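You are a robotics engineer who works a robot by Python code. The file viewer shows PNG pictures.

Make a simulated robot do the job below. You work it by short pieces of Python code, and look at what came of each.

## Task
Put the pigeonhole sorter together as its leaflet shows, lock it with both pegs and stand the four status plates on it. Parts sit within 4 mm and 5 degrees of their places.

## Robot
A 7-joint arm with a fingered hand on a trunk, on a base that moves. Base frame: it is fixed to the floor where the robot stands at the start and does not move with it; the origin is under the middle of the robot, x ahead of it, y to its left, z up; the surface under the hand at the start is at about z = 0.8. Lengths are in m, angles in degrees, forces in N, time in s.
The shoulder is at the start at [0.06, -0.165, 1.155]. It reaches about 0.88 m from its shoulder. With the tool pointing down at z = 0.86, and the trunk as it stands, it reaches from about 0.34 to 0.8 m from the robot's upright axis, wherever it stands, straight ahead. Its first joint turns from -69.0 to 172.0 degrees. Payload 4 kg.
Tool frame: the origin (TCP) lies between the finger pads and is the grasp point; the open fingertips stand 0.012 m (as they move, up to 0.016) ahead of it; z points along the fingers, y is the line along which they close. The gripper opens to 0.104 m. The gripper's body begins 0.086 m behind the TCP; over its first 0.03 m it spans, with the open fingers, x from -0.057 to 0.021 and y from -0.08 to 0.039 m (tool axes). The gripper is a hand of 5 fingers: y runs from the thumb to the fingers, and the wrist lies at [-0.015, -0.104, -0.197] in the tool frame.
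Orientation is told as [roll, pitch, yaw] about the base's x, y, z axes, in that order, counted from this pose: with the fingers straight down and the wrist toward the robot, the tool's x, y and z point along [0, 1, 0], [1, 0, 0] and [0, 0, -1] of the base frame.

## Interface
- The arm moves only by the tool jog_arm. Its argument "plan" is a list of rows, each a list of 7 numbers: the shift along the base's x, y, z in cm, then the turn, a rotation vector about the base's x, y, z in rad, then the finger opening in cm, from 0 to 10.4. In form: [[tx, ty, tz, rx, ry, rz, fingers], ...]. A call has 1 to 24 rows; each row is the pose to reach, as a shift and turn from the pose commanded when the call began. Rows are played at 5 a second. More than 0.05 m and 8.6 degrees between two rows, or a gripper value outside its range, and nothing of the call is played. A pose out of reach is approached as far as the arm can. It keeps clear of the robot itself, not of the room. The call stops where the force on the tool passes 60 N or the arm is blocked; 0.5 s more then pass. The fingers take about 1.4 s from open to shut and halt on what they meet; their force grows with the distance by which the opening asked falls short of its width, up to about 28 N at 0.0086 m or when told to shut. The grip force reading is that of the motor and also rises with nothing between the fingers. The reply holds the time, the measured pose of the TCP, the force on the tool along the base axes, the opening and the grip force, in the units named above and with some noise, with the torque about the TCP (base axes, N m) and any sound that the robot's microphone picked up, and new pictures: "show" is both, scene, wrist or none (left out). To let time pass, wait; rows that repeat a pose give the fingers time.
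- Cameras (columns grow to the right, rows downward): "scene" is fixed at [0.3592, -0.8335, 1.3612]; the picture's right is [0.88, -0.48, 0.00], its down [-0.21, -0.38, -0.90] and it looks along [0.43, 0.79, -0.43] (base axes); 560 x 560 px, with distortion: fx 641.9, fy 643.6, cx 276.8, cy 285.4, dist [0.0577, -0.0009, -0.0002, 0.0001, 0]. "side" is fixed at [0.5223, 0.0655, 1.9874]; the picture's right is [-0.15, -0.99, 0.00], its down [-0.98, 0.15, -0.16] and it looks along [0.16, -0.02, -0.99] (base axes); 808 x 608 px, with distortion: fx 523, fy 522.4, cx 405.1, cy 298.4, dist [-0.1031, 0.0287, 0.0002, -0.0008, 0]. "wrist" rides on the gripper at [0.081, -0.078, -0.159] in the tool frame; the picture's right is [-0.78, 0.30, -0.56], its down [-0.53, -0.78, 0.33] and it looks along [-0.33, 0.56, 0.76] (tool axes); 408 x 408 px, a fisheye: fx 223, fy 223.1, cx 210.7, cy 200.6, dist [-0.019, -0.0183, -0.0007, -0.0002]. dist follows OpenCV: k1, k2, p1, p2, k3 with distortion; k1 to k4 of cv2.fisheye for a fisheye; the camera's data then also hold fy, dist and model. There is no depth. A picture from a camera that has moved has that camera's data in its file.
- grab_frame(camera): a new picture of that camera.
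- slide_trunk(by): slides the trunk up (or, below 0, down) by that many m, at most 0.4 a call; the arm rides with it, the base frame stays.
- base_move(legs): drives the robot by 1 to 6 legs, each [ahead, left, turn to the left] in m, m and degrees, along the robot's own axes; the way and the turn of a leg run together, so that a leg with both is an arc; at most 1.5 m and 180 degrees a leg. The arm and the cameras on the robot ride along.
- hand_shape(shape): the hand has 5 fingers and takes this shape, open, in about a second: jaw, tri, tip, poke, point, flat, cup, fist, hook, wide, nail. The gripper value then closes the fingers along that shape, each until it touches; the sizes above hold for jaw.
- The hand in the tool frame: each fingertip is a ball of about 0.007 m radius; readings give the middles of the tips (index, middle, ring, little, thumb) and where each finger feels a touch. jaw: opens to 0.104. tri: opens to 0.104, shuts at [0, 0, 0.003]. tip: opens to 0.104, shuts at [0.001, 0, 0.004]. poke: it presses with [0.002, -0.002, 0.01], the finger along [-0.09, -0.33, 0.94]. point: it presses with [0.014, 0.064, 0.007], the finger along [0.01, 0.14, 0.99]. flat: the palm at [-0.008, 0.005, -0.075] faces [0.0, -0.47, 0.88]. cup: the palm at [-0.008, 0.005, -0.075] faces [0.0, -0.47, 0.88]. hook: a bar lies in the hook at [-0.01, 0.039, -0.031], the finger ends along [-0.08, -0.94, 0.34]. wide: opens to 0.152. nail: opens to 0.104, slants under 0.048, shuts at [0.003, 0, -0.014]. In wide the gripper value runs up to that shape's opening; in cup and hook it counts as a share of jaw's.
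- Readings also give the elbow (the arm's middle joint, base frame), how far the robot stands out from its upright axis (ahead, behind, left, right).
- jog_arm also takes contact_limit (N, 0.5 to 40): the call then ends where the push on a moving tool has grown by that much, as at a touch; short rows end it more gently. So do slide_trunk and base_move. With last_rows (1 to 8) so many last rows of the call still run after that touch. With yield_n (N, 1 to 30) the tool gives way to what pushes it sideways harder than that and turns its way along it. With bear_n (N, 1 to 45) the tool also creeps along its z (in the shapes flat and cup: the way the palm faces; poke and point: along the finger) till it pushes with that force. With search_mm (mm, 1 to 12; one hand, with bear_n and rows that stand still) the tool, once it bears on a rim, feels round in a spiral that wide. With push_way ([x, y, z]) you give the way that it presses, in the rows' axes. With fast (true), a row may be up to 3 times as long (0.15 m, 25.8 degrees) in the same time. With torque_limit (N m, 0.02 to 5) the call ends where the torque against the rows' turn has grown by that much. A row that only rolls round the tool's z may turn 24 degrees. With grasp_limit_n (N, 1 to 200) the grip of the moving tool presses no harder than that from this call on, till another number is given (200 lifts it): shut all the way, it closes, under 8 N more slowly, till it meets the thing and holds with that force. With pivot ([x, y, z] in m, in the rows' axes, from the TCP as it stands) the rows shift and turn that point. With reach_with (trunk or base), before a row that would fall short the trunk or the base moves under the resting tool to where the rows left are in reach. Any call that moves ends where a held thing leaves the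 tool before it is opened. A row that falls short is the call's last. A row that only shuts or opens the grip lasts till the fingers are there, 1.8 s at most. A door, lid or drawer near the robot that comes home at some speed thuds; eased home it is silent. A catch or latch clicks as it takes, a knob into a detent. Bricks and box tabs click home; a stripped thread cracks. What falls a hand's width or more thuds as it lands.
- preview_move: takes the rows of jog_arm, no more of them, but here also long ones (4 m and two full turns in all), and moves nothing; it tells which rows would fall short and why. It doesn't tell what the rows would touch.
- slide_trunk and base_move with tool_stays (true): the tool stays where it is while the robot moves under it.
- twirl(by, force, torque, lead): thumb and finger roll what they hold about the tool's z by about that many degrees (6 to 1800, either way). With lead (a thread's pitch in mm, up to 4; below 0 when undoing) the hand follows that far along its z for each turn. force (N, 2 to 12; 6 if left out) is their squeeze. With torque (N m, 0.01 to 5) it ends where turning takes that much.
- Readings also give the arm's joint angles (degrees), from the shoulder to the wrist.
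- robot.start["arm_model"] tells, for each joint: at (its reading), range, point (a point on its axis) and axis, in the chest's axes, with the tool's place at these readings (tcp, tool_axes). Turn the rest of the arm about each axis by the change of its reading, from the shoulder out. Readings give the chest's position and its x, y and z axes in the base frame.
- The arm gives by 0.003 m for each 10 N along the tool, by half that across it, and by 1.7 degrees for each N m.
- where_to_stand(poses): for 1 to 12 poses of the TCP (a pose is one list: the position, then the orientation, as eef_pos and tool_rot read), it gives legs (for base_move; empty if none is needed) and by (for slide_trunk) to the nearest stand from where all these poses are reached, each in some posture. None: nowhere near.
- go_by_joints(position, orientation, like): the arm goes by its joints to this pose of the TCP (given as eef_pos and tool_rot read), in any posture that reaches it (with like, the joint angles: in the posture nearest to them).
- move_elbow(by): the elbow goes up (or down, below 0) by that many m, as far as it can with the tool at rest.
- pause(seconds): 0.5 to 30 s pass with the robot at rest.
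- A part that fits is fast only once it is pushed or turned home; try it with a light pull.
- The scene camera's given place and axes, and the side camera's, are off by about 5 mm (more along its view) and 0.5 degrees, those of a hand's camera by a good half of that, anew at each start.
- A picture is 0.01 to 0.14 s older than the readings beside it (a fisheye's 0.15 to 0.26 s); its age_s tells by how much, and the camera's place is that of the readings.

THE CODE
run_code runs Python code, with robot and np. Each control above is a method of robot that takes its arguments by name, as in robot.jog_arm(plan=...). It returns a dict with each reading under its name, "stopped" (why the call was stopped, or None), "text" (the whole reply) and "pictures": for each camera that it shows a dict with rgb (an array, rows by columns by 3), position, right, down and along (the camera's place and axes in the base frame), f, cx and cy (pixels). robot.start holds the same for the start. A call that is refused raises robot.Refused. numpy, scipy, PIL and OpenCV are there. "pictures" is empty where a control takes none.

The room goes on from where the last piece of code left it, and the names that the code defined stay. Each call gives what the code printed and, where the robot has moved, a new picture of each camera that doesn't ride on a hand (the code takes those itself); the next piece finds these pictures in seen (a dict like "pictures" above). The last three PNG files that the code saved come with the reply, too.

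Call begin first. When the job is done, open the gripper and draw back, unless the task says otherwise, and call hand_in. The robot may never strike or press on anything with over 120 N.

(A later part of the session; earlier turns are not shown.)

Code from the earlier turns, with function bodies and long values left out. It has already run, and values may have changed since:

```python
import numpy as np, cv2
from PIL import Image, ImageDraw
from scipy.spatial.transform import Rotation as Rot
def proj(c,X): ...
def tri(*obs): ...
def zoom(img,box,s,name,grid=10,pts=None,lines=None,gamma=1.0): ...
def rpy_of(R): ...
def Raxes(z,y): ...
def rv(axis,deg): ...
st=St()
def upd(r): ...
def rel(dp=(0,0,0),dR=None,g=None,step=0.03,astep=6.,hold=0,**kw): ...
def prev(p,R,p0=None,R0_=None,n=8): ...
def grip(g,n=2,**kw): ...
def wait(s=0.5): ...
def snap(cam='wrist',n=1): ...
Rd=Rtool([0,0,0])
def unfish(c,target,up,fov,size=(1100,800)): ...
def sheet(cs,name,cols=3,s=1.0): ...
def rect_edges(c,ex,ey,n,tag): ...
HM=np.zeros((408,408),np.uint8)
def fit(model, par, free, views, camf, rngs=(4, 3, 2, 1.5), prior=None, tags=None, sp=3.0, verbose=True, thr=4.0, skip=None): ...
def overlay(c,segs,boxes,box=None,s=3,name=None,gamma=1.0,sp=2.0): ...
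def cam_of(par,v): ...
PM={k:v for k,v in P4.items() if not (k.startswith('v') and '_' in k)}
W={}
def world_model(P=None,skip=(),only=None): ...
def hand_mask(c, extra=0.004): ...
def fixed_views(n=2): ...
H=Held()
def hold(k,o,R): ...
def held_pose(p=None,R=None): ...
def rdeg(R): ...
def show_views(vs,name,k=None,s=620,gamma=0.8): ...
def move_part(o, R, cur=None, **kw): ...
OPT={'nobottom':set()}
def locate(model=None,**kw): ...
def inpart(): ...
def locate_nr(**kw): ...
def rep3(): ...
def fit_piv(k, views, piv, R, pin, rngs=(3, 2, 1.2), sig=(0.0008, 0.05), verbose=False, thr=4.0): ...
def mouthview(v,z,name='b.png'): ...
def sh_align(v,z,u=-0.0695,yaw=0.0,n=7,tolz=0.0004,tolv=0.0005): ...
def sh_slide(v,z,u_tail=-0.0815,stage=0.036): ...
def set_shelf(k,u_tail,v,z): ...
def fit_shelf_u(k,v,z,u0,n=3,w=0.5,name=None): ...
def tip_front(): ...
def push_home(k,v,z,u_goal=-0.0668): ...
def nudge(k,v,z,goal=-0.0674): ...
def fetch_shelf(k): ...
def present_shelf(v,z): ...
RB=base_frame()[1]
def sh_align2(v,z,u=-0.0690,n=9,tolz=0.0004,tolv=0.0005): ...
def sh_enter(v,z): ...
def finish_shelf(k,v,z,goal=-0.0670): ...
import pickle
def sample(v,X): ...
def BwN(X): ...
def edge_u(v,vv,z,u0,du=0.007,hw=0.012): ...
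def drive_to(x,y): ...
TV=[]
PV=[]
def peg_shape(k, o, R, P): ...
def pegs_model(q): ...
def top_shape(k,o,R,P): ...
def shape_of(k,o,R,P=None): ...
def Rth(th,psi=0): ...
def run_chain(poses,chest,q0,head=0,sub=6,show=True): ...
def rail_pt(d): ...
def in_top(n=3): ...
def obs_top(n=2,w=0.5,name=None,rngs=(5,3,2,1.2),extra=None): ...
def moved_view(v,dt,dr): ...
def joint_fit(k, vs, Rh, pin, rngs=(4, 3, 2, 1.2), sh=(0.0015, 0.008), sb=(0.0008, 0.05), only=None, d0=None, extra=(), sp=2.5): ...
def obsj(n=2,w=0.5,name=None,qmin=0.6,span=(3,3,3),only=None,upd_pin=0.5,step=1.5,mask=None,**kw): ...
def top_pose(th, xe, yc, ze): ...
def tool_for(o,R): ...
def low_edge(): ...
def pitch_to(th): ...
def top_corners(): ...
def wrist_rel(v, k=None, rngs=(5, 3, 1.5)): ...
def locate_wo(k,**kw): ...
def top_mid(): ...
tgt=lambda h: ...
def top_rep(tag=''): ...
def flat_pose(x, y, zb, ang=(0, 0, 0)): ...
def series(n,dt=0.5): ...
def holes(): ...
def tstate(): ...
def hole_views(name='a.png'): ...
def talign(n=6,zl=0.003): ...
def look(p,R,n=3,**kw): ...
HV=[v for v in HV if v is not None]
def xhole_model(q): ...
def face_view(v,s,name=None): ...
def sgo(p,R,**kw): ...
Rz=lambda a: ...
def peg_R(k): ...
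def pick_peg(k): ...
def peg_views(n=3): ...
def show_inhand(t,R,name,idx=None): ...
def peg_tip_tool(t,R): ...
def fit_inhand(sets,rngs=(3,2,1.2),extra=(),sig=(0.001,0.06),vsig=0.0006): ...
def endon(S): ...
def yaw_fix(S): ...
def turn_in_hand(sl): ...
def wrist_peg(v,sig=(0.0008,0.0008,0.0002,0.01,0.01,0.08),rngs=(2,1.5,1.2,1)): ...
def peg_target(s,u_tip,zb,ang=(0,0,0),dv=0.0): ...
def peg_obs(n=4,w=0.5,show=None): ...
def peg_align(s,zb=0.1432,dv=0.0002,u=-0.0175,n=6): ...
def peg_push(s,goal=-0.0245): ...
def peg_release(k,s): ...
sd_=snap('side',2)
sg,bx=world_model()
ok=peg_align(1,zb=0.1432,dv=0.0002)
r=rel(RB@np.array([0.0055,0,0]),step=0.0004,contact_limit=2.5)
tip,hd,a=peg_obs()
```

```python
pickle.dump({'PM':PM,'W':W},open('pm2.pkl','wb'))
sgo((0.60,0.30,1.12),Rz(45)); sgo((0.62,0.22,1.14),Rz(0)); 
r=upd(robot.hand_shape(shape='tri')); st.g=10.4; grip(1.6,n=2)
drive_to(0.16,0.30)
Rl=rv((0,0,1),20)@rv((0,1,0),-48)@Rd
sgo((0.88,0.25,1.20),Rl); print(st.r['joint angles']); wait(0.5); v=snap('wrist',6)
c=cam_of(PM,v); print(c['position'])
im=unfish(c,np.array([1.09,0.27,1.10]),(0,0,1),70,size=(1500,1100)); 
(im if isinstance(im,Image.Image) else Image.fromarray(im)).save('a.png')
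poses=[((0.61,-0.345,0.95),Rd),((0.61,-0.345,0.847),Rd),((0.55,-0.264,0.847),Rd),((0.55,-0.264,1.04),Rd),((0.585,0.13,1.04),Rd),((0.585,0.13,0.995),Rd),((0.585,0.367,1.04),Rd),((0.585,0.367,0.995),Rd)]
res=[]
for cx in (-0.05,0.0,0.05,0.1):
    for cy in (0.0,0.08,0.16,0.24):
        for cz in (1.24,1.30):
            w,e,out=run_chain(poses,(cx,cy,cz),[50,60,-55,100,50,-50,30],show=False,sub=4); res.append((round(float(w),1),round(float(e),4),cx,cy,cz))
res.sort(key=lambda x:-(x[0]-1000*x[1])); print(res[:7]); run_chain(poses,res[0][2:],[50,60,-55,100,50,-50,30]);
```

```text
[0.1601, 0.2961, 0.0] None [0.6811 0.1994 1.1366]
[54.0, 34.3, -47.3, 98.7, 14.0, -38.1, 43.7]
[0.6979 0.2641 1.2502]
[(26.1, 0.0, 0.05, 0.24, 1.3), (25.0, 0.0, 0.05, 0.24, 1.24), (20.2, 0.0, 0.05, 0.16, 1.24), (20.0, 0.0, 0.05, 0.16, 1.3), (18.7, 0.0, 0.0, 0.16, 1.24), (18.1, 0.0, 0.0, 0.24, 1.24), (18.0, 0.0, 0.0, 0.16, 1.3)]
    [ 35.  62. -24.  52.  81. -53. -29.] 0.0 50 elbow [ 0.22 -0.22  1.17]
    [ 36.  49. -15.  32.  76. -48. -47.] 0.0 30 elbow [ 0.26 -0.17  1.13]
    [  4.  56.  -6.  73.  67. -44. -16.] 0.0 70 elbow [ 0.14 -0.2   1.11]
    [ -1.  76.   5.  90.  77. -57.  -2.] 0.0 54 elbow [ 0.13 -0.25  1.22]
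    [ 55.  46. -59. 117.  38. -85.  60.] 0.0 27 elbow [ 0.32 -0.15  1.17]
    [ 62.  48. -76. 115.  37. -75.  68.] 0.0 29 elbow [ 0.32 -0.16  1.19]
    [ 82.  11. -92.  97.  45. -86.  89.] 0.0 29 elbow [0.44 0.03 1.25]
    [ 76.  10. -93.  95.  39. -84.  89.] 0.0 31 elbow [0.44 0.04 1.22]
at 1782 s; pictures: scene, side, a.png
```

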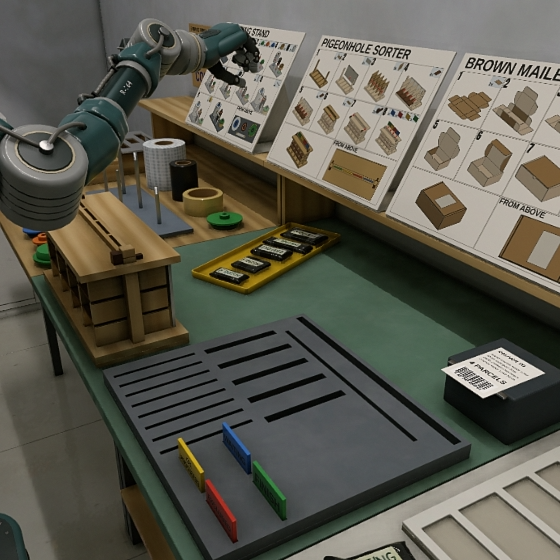

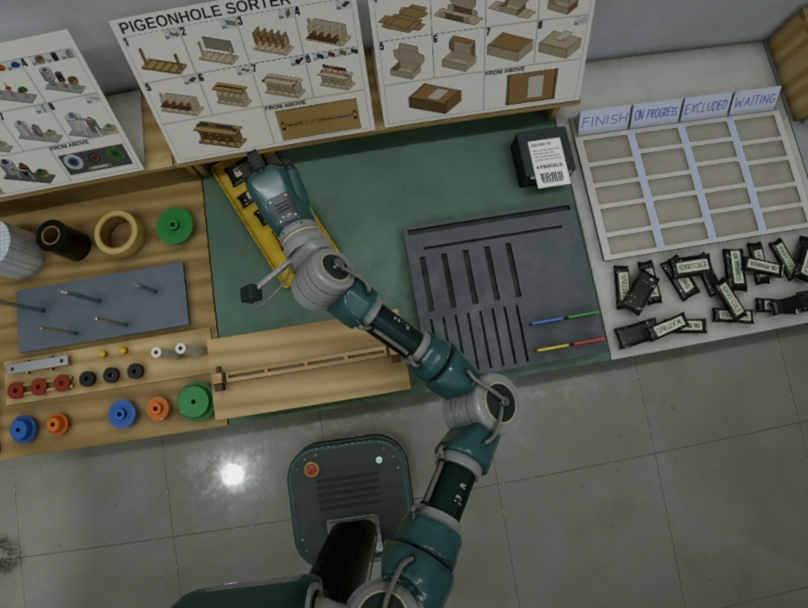

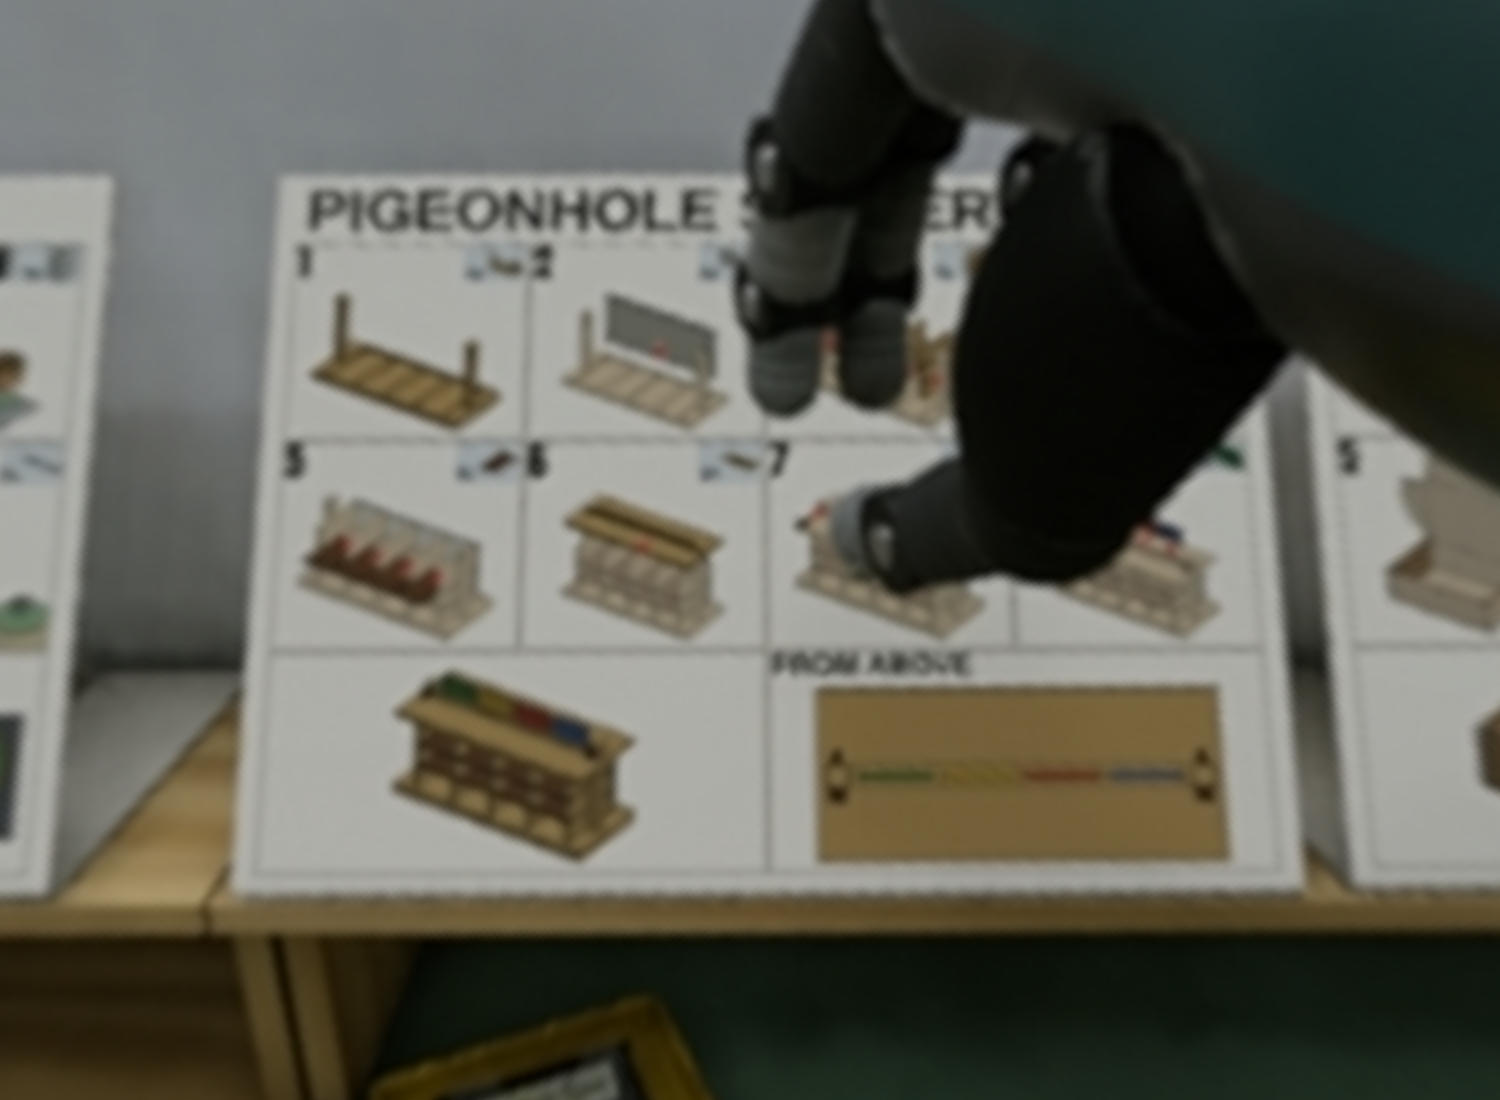

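```python
sgo((0.66,0.12,1.12),Rd); drive_to(0.07,0.18)
PM.update(dict(sdx=0.7362,sdy=-0.1139,sdl=0.127,sdw=0.0135,sdp=0.05,ssx=0.591,ssy=-0.1103,ssl=0.13,ssw=0.0065,ssp=0.028,skx=PM['bkx'],sky=PM['bky'],skl=0.326,skw=0.0075))
def slots_model(q):
    R=W['rk'][1]; z=W['rk'][0][2]+1e-5; S=[]
    for i in range(5): S+=rect_edges(np.array([q['sdx'],q['sdy'],z])+R[:,1]*(i-2)*q['sdp'],R[:,0]*q['sdl']/2,R[:,1]*q['sdw']/2,R[:,2],'rks')
    for i in range(8): S+=rect_edges(np.array([q['ssx'],q['ssy'],z])+R[:,1]*(i-3.5)*q['ssp'],R[:,0]*q['ssl']/2,R[:,1]*q['ssw']/2,R[:,2],'rks')
    S+=rect_edges(np.array([q['skx'],q['sky'],z]),R[:,0]*q['skw']/2,R[:,1]*q['skl']/2,R[:,2],'rks')
    return S
ks=['sdx','sdy','sdl','sdw','sdp','ssx','ssy','ssl','ssw','ssp','skx','sky','skl','skw']
vs=TV+PV+fixed_views(3); occ=[b for k in ('plg','ply','plr','plb') for b in shape_of(k,*W[k])[1]]
Q,sd,_=fit(lambda q:(slots_model(q),occ),PM,ks,vs,cam_of,rngs=(4,3,2,1.5,1.2),sp=2,verbose=False,prior={k:0.004 for k in ks})
print({k:(round(Q[k]*1000,2),round(sd[k]*1000,2)) for k in ks})
for k in ks: PM[k]=Q[k]
_shape2=shape_of
def shape_of(k,o,R,P=None):
    s,b=_shape2(k,o,R,P)
    if k=='rk': s=s+slots_model(P or PM)
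    return s,b
sgo((0.60,-0.20,1.04),Rd); sgo((0.62,-0.33,0.93),Rd); v=locate(n=3,rngs=(3,2,1.2)); print(st.tp-st.p,st.r['joint angles'])
sg,bx=world_model(); overlay(cam_of(PM,v),sg,bx,box=(0,0,408,408),s=1000,gamma=0.7,name='a.png')
```

```text
[0.0743, 0.1809, -0.1] None [0.566  0.0037 1.1228]
{'sdx': (np.float64(736.69), np.float64(0.15)), 'sdy': (np.float64(-113.81), np.float64(0.04)), 'sdl': (np.float64(127.12), np.float64(0.29)), 'sdw': (np.float64(13.0), np.float64(0.07)), 'sdp': (np.float64(50.06), np.float64(0.03)), 'ssx': (np.float64(591.08), np.float64(1.81)), 'ssy': (np.float64(-109.91), np.float64(0.07)), 'ssl': (np.float64(130.05), np.float64(3.58)), 'ssw': (np.float64(5.65), np.float64(0.09)), 'ssp': (np.float64(28.08), np.float64(0.02)), 'skx': (np.float64(820.71), np.float64(0.1)), 'sky': (np.float64(-182.55), np.float64(4.0)), 'skl': (np.float64(326.0), np.float64(4.0)), 'skw': (np.float64(6.05), np.float64(0.11))}
[ 0.      0.0003 -0.0002] [32.8, 71.6, -44.5, 73.0, 81.6, -39.0, -6.4]
at 1792 s; pictures: scene, side, a.png
```

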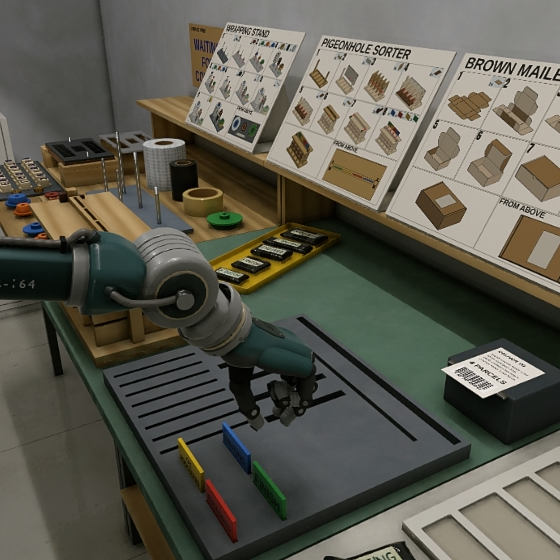

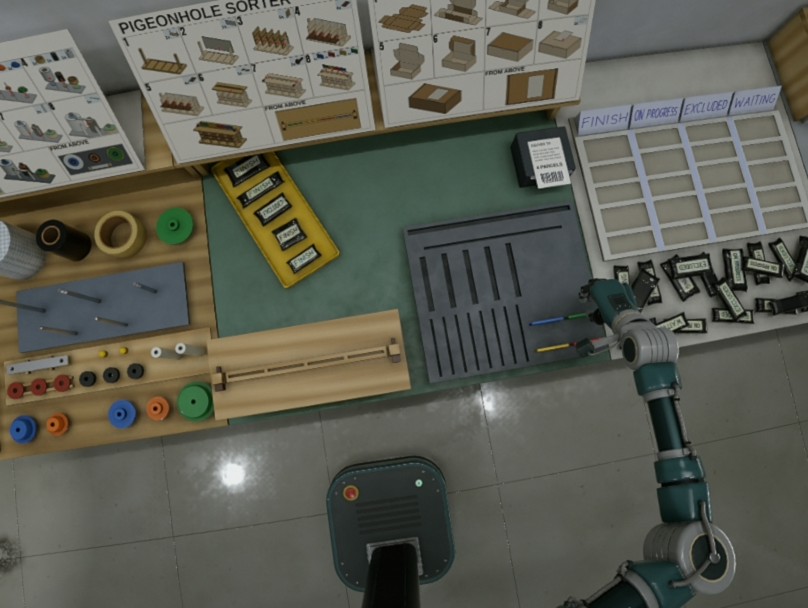

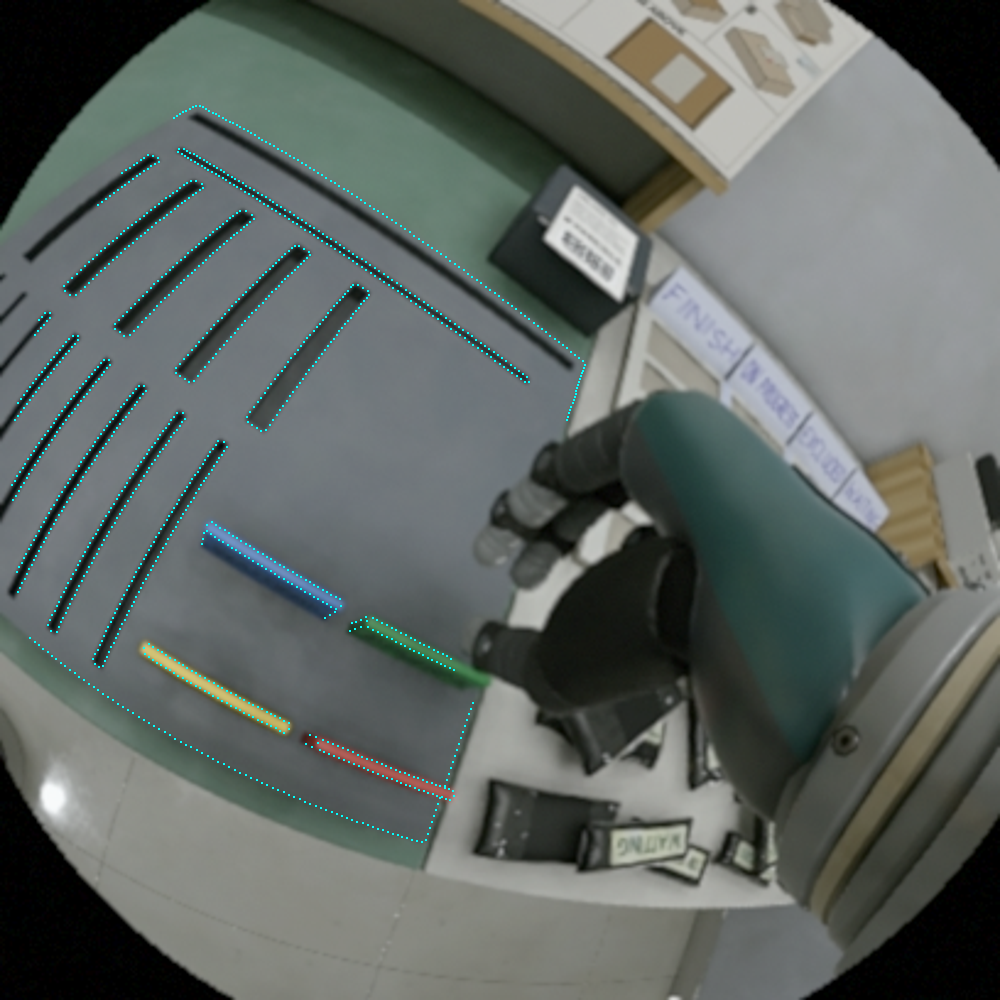

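```python
def pick_plate(k,depth=0.006):
    o,R=W[k]; Rg=Raxes(-R[:,2],R[:,0]); p=o-R[:,2]*depth+R[:,0]*0.0007
    sgo(p+[0,0,0.05],Rg,g=1.6); sgo(p+[0,0,0.024],Rg,step=0.008); locate(n=2,rngs=(3,2,1.2))
    e=p+[0,0,0.02]-st.tp; print('err',(e*1000).round(1),rdeg(Rg@st.tR.T),(st.tp-st.p).round(4)); assert np.abs(st.tp-st.p).max()<0.004
    rel(e,step=0.003,hold=1); locate(n=2,rngs=(3,2,1.2)); e=p-st.tp
    r=rel(e,step=0.002,hold=1,contact_limit=2.5); locate(n=2,rngs=(3,2,1.2)); print('at',((st.tp-p)*1000).round(1),r['stopped'],st.r['mean force'],st.r.get('touch')); assert not r['stopped']
    grip(0.0,n=3,grasp_limit_n=6); wait(0.5); print(st.r['grip_force'],st.r.get('touch'),st.r['mean force']); assert st.r['grip_force']>3
    hold(k,*W[k]); H.pin=W[k][1].T@(st.tp-W[k][0]); H.pin[0]=0.0007
    r=rel((0,0,0.018),step=0.0015,contact_limit=4); print(r['stopped']); assert not r['stopped']
    rel((0,0,0.035),step=0.007); OPT['nobottom'].discard(k); W[k]=held_pose()
pick_plate('plg')
HMt=HM.copy()
obsj(n=3,name='a.png',extra=['pH','pL','pT'],qmin=0.5); print(st.q,inpart(),rdeg(W['plg'][1]),{k:(round(st.Q[k]*1000,2),round(st.sd[k]*1000,2)) for k in ['pH','pL','pT']})
zoom(st.vs[0],(140,180,270,310),7,'b.png',grid=10,gamma=0.6)
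```

```text
err [ 0.1  1.  -4.4] [-0.16 -0.09  0.28] [-0.0002  0.      0.0005]
at [ 0.7 -0.9  0.4] None [0.09, -0.42, 0.28] None
5.8 [[0.0095, 0.0026, 0.0039], [-0.009, 0.0016, 0.0042], None, None, [0.0002, -0.0034, 0.0028]] [-0.15, -0.19, 0.16]
None
0.6056338028169014 [ 0.  -0.5 -5.7] [-0.1   3.55  1.12] {'pH': (np.float64(41.31), np.float64(1.42)), 'pL': (np.float64(69.46), np.float64(1.24)), 'pT': (np.float64(4.83), np.float64(0.59))}
at 1807 s; pictures: scene, side, a.png, b.png
```

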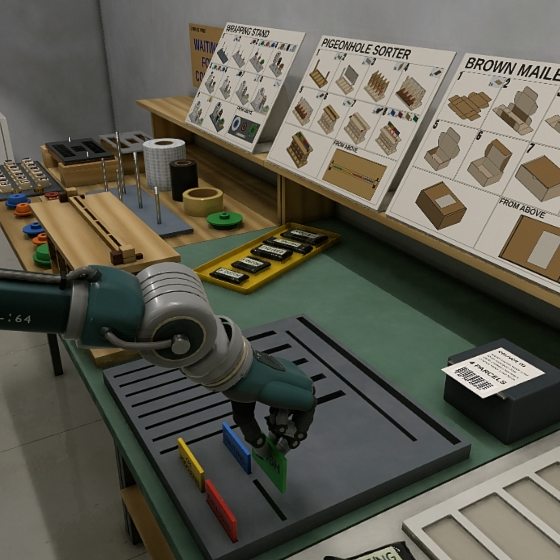

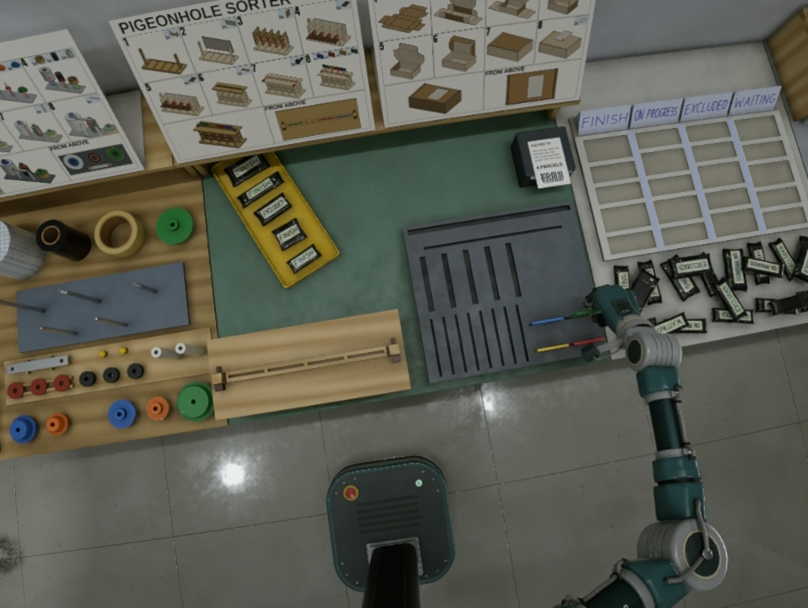

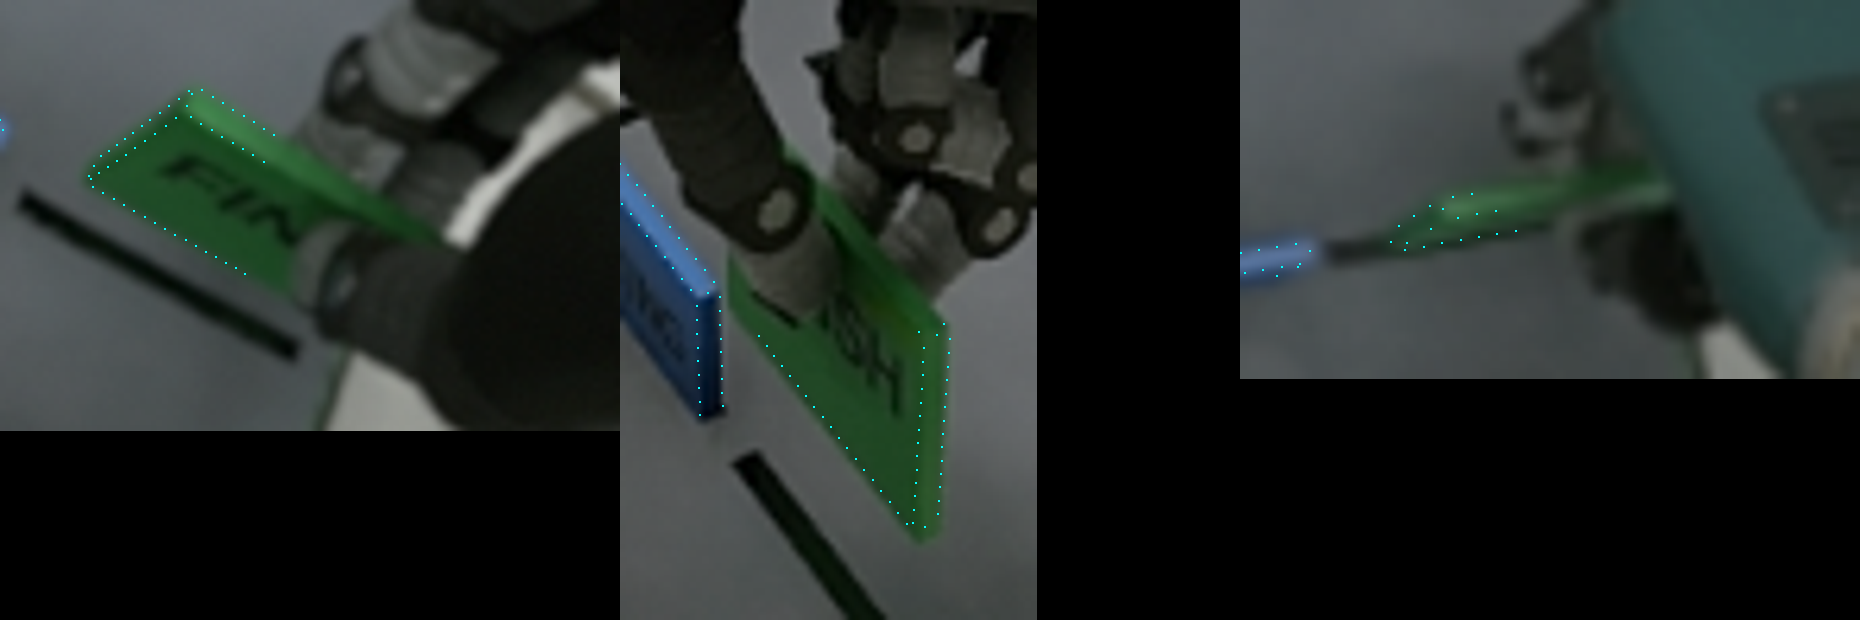

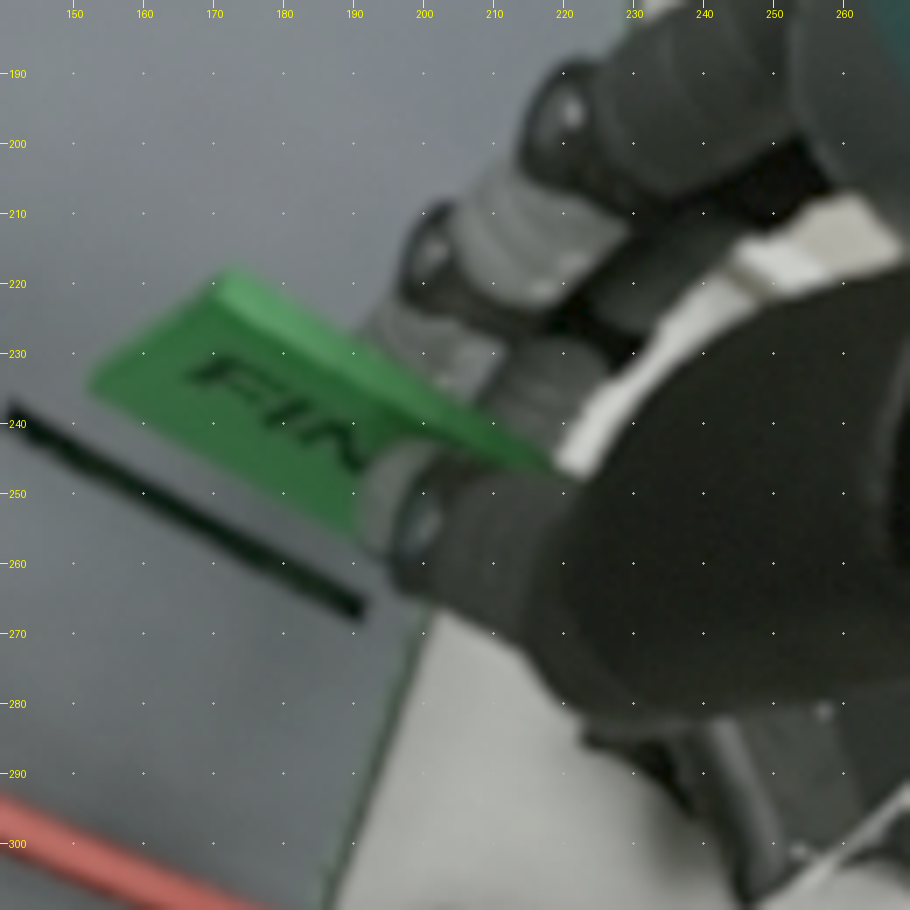

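```python
HMt=HM.copy(); cv2.fillPoly(HMt,[np.array([(170,215),(190,224),(216,241),(214,244),(204,240),(194,238),(186,247),(186,258),(170,258)],np.int32)],0)
hand_mask.__defaults__=(0.0015,)
PM['pH']=0.044
for it in range(2):
    vs=[dict(snap('wrist',4),mask=HMt)]+fixed_views(4)
    tp_,tR_,o,R,vs=joint_fit('plg',vs,H.R,H.pin,extra=['pH','pL','pT'],rngs=(3,2,1.2,1),sp=1.5,sb=(0.001,0.06))
    print({k:(round(st.Q[k]*1000,2),round(st.sd[k]*1000,2)) for k in ['pH','pL','pT']},rdeg(R),(R.T@(tp_-o)*1000).round(1))
    for k in ['pH','pL']: PM[k]=st.Q[k]
    st.tp,st.tR=tp_,tR_; W['plg']=(o,R); hold('plg',o,R); H.pin=R.T@(tp_-o)
show_views(vs,'a.png','plg')
```

```text
{'pH': (np.float64(44.0), np.float64(1.22)), 'pL': (np.float64(68.75), np.float64(1.18)), 'pT': (np.float64(4.65), np.float64(0.39))} [-0.48  2.3   1.21] [-0.2 -0.6 -5.9]
{'pH': (np.float64(44.28), np.float64(1.2)), 'pL': (np.float64(68.49), np.float64(1.17)), 'pT': (np.float64(4.67), np.float64(0.38))} [-0.35  2.1   1.35] [-0.3 -0.7 -6. ]
at 1807 s; pictures: a.png
```

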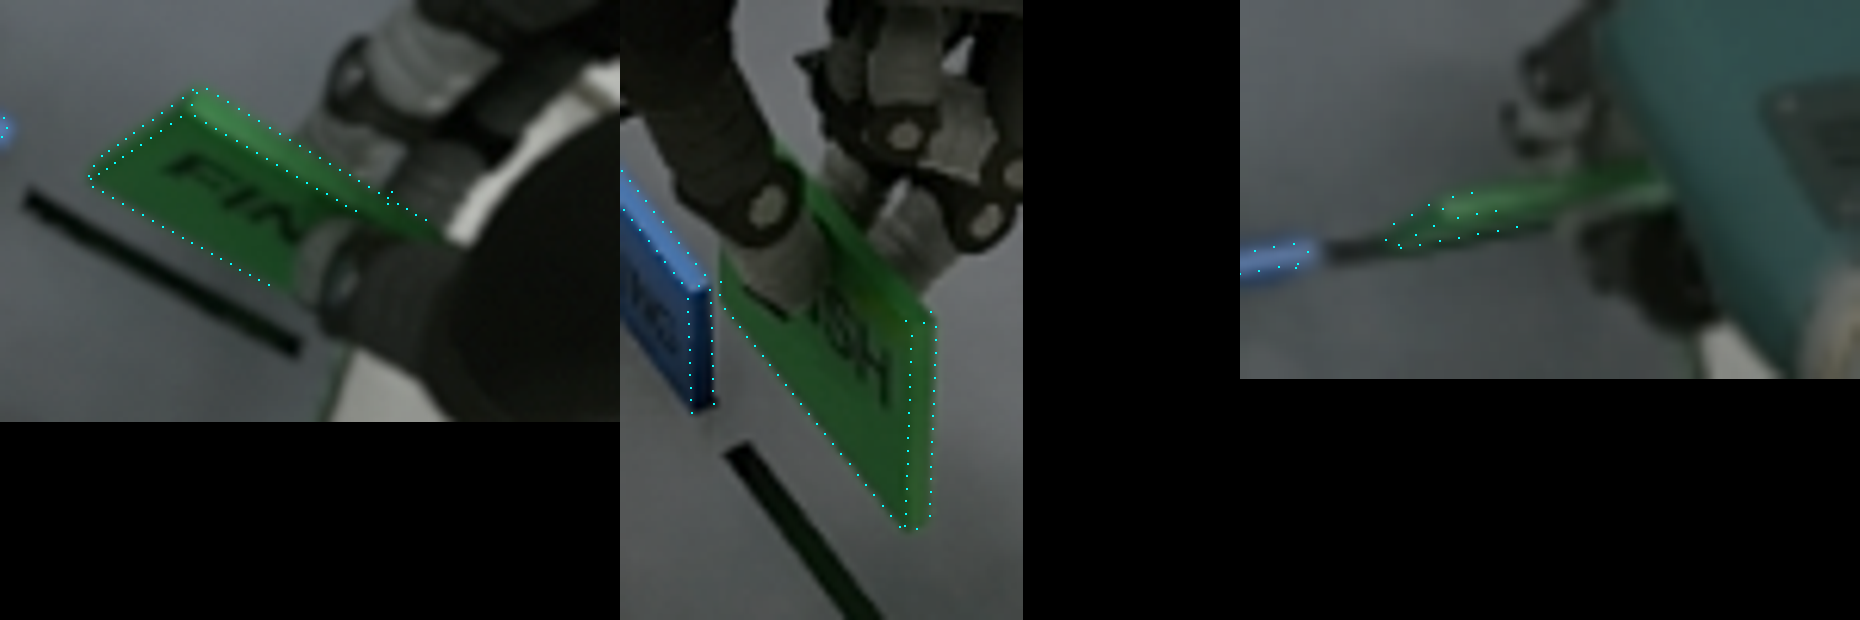

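```python
PM['pH']=0.0441; PM['pL']=0.069
def slot_frame(s):
    o,R=W['tp']; c=o-R[:,2]*PM['trz']-R[:,0]*(PM['tT']/2+PM['trh'])+R[:,1]*s*PM['tsp']
    return c,np.array([R[:,2],R[:,1],-R[:,0]]).T
def plate_target(s,d=(0,0,0),ang=(0,0,0)):
    c,Rs=slot_frame(s); R=Rs@Rot.from_rotvec(np.radians(ang)).as_matrix(); return c+Rs@np.array(d)+R[:,2]*PM['pH'],R
def plate_state(s,k=None):
    c,Rs=slot_frame(s); o,R=W[k or H.k]
    e=[Rs.T@(o-R[:,2]*PM['pH']+R[:,1]*t*PM['pL']/2-c) for t in (1,-1)]
    m=(e[0]+e[1])/2; return m,e[0],e[1],rdeg(Rs.T@R)
def pobs(s,name=None,n=3):
    obsj(n=n,mask=HMt,name=name,qmin=0.4,rngs=(3,2,1.2,1),sp=1.5,sb=(0.0005,0.04),upd_pin=0.5); m,l,r,a=plate_state(s)
    print('t',st.r['t'],'foot',(m*1000).round(1),'L',(l[[0,2]]*1000).round(1),'R',(r[[0,2]]*1000).round(1),'ang',a,'tcp',inpart(),'q',round(st.q,2),'F',st.r.get('mean force')); return m,l,r,a
def present_plate(s):
    sgo((0.58,st.p[1]+0.04,1.05),Rd); sgo((0.58,0.0,1.06),Rd); W[H.k]=held_pose()
    o,R=plate_target(s,(0,0,0.04)); t=prev(*tool_for(o,R)).split('\n')[0]; assert t.startswith('every'),t
    move_part(o,R,step=0.02); pobs(s); move_part(*plate_target(s,(0,0,0.006)),step=0.005,hold=1); pobs(s,'a.png'); print(st.r['joint angles'])
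present_plate(1.5)
```

```text
t 1819.1 foot [-4.3  0.4 40.2] L [-5.8 40.1] R [-2.8 40.3] ang [-0.2   1.49  2.51] tcp [ 0.1 -0.7 -5.7] q 0.79 F [0.24, 0.32, 0.03]
t 1821.3 foot [-2.7  0.9  6.2] L [-3.2  7.2] R [-2.1  5.1] ang [1.69 3.18 0.94] tcp [ 0.1 -0.8 -5.6] q 0.71 F [-0.29, -0.17, -0.2]
[58.8, -1.0, -74.2, 94.1, 17.4, -99.8, 78.1]
at 1821 s; pictures: scene, side, a.png
```

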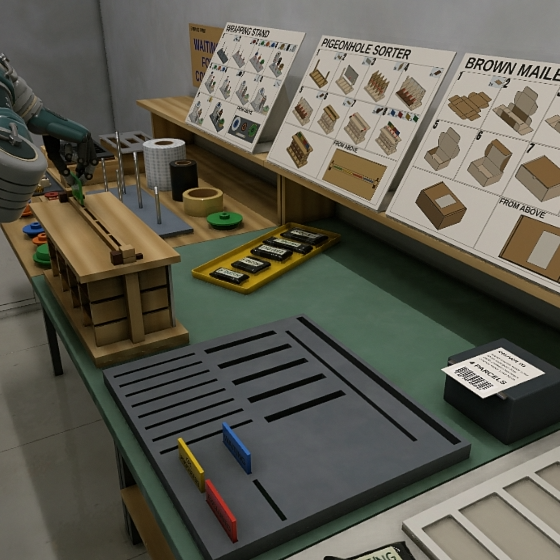

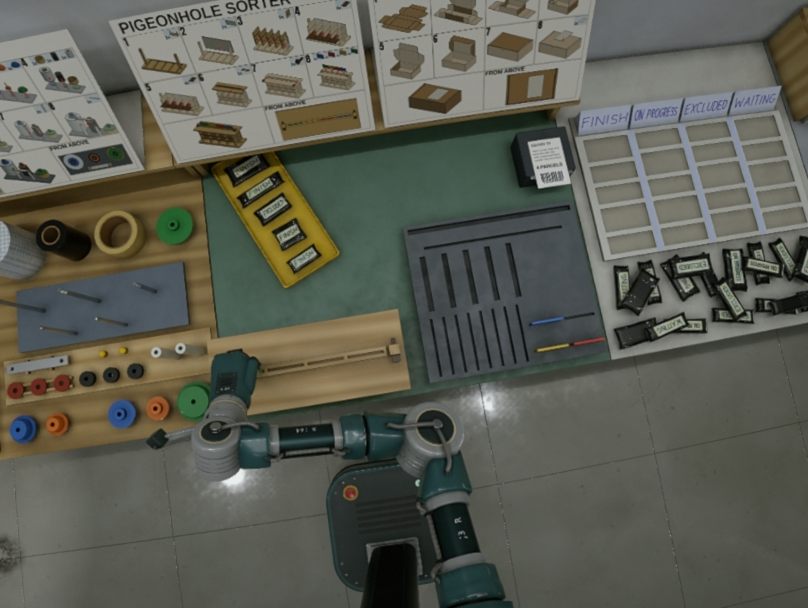

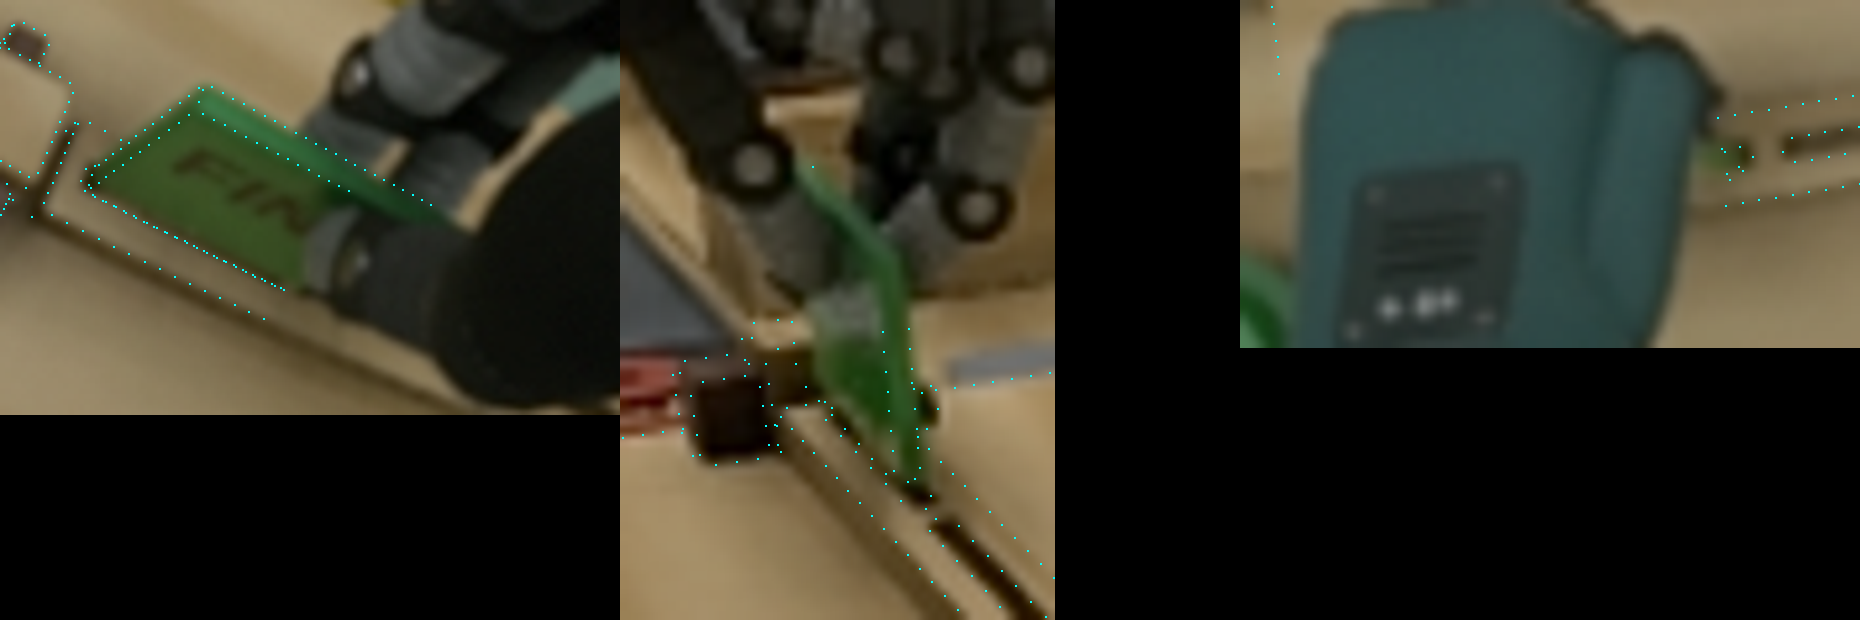

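```python
Rp0=Raxes((0,0,-1),(-1,0,0)); Rp0=np.array([[0,1,0],[1,0,0],[0,0,-1.]]).T
print(rdeg(H.R@Rp0.T),rpy_of(st.tR),(st.tp-st.p).round(4),st.r['fingertips'],st.r.get('touch'))
for i in range(2): pobs(1.5); print(rdeg(H.R@Rp0.T))
move_part(*plate_target(1.5,(0,0,0.006)),step=0.002,astep=1,hold=1); pobs(1.5,'a.png'); print(rdeg(H.R@Rp0.T))
```

```text
[ 6.6   0.44 -3.56] [ 1.2549 -3.3214 -1.4791] [-0.0004  0.0008 -0.0005] [[0.0089, 0.0063, 0.005], [-0.0086, 0.0072, 0.005], [-0.0252, -0.0038, -0.0661], [-0.036, -0.0066, -0.0692], [-0.0003, -0.009, 0.0037]] [[0.0091, 0.0013, 0.003], [-0.0093, 0.0026, 0.0048], None, None, [0.0, -0.0037, 0.0038]]
t 1821.8 foot [-3.   1.8  6.3] L [-3.4  8. ] R [-2.6  4.6] ang [2.8  3.72 0.71] tcp [ 0.1 -0.9 -5.5] q 0.76 F [0.05, 0.56, -0.17]
[ 7.16  1.54 -3.29]
t 1822.3 foot [-3.   1.9  6.3] L [-3.4  8.1] R [-2.6  4.4] ang [3.06 3.68 0.78] tcp [ 0.1 -0.9 -5.5] q 0.75 F [0.26, -0.17, -0.47]
[ 7.13  1.8  -3.35]
t 1824.2 foot [ 2.1 -0.9  6.1] L [1.9 5. ] R [2.2 7.2] ang [-1.83 -0.81  0.34] tcp [ 0.5 -0.8 -5.4] q 0.58 F [0.05, 0.3, -0.27]
[ 5.69  0.44 -3.79]
at 1824 s; pictures: scene, side, a.png
```

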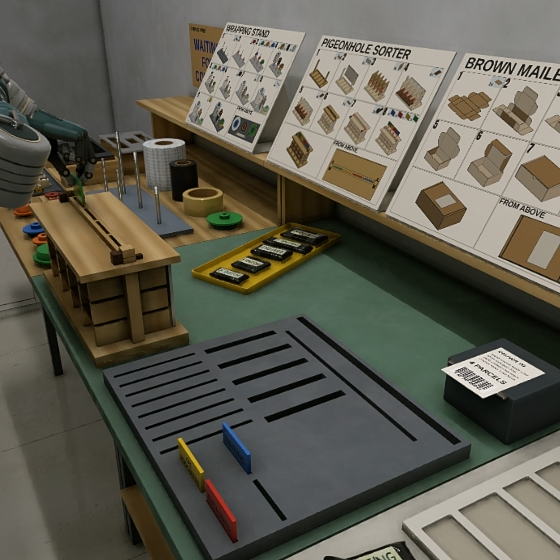

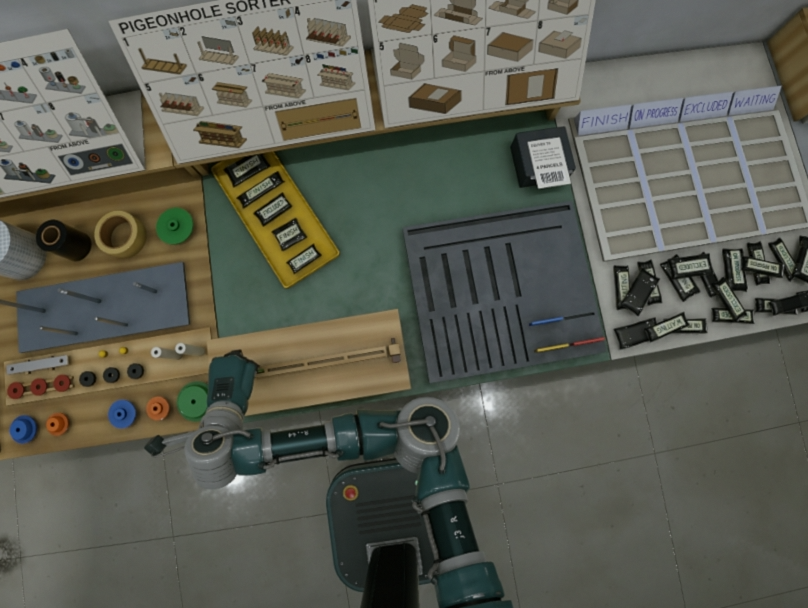

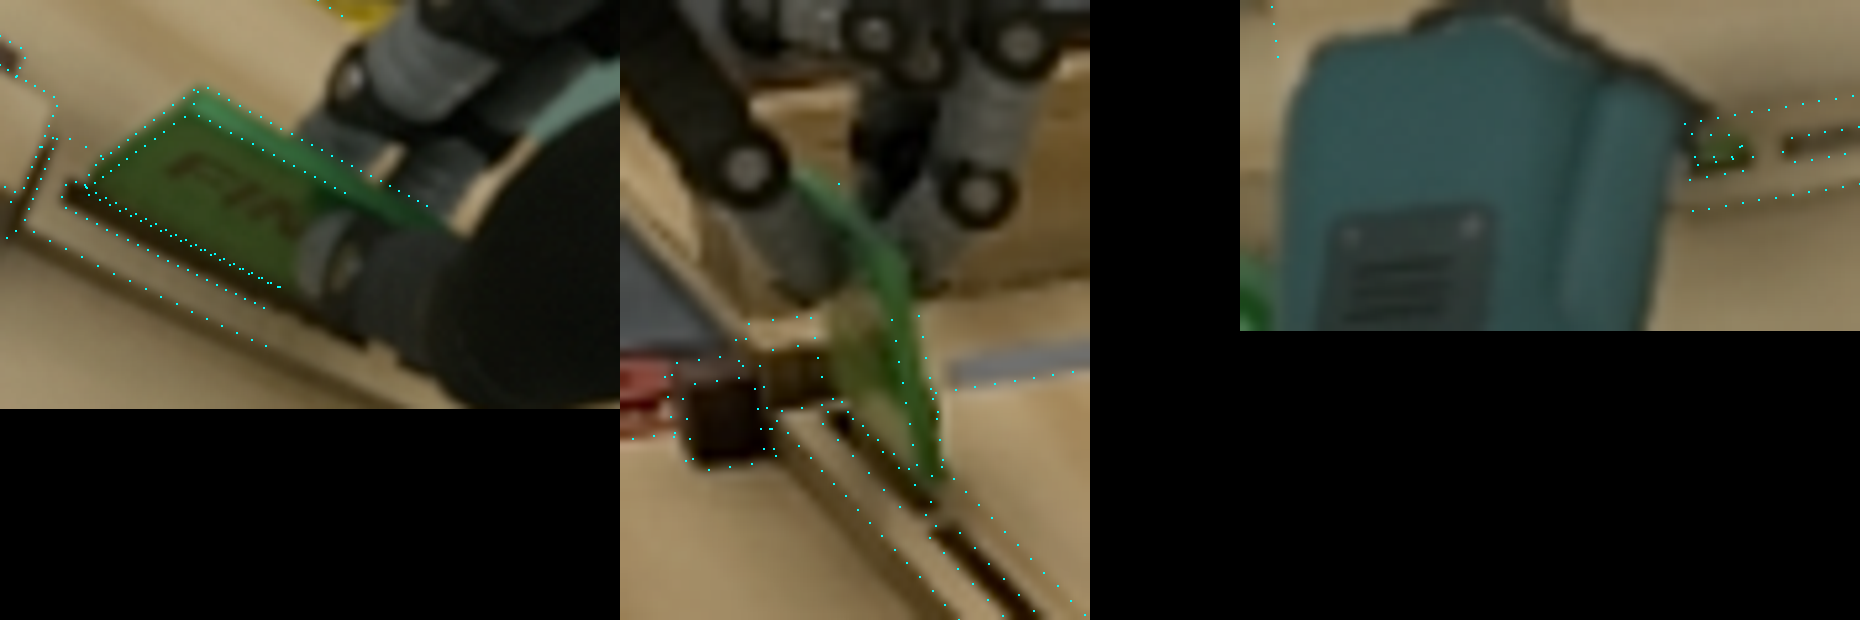

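```python
v0=vs[0]; v1=snap('wrist',6); c1=snap('scene',8); u=proj(cam_of(PM,c1),st.p-[0,0,0.02])[0].astype(int)
sheet([zoom(v0,(140,205,230,275),7,None,grid=10,gamma=0.6),zoom(v1,(140,205,230,275),7,None,grid=10,gamma=0.6),zoom(c1,(u[0]-22,u[1]-25,u[0]+22,u[1]+25),12,None,grid=10,gamma=0.6)],'a.png',cols=3)
print(st.r['fingertips'],st.r.get('touch'),st.r['grip_force'])
```

```text
[[0.0089, 0.0063, 0.005], [-0.0086, 0.0072, 0.005], [-0.0252, -0.0038, -0.0661], [-0.036, -0.0066, -0.0692], [-0.0003, -0.009, 0.0037]] [[0.0089, 0.0017, 0.004], [-0.0092, 0.0023, 0.0049], None, None, [-0.0001, -0.0046, 0.0042]] 6.2
at 1824 s; pictures: a.png
```

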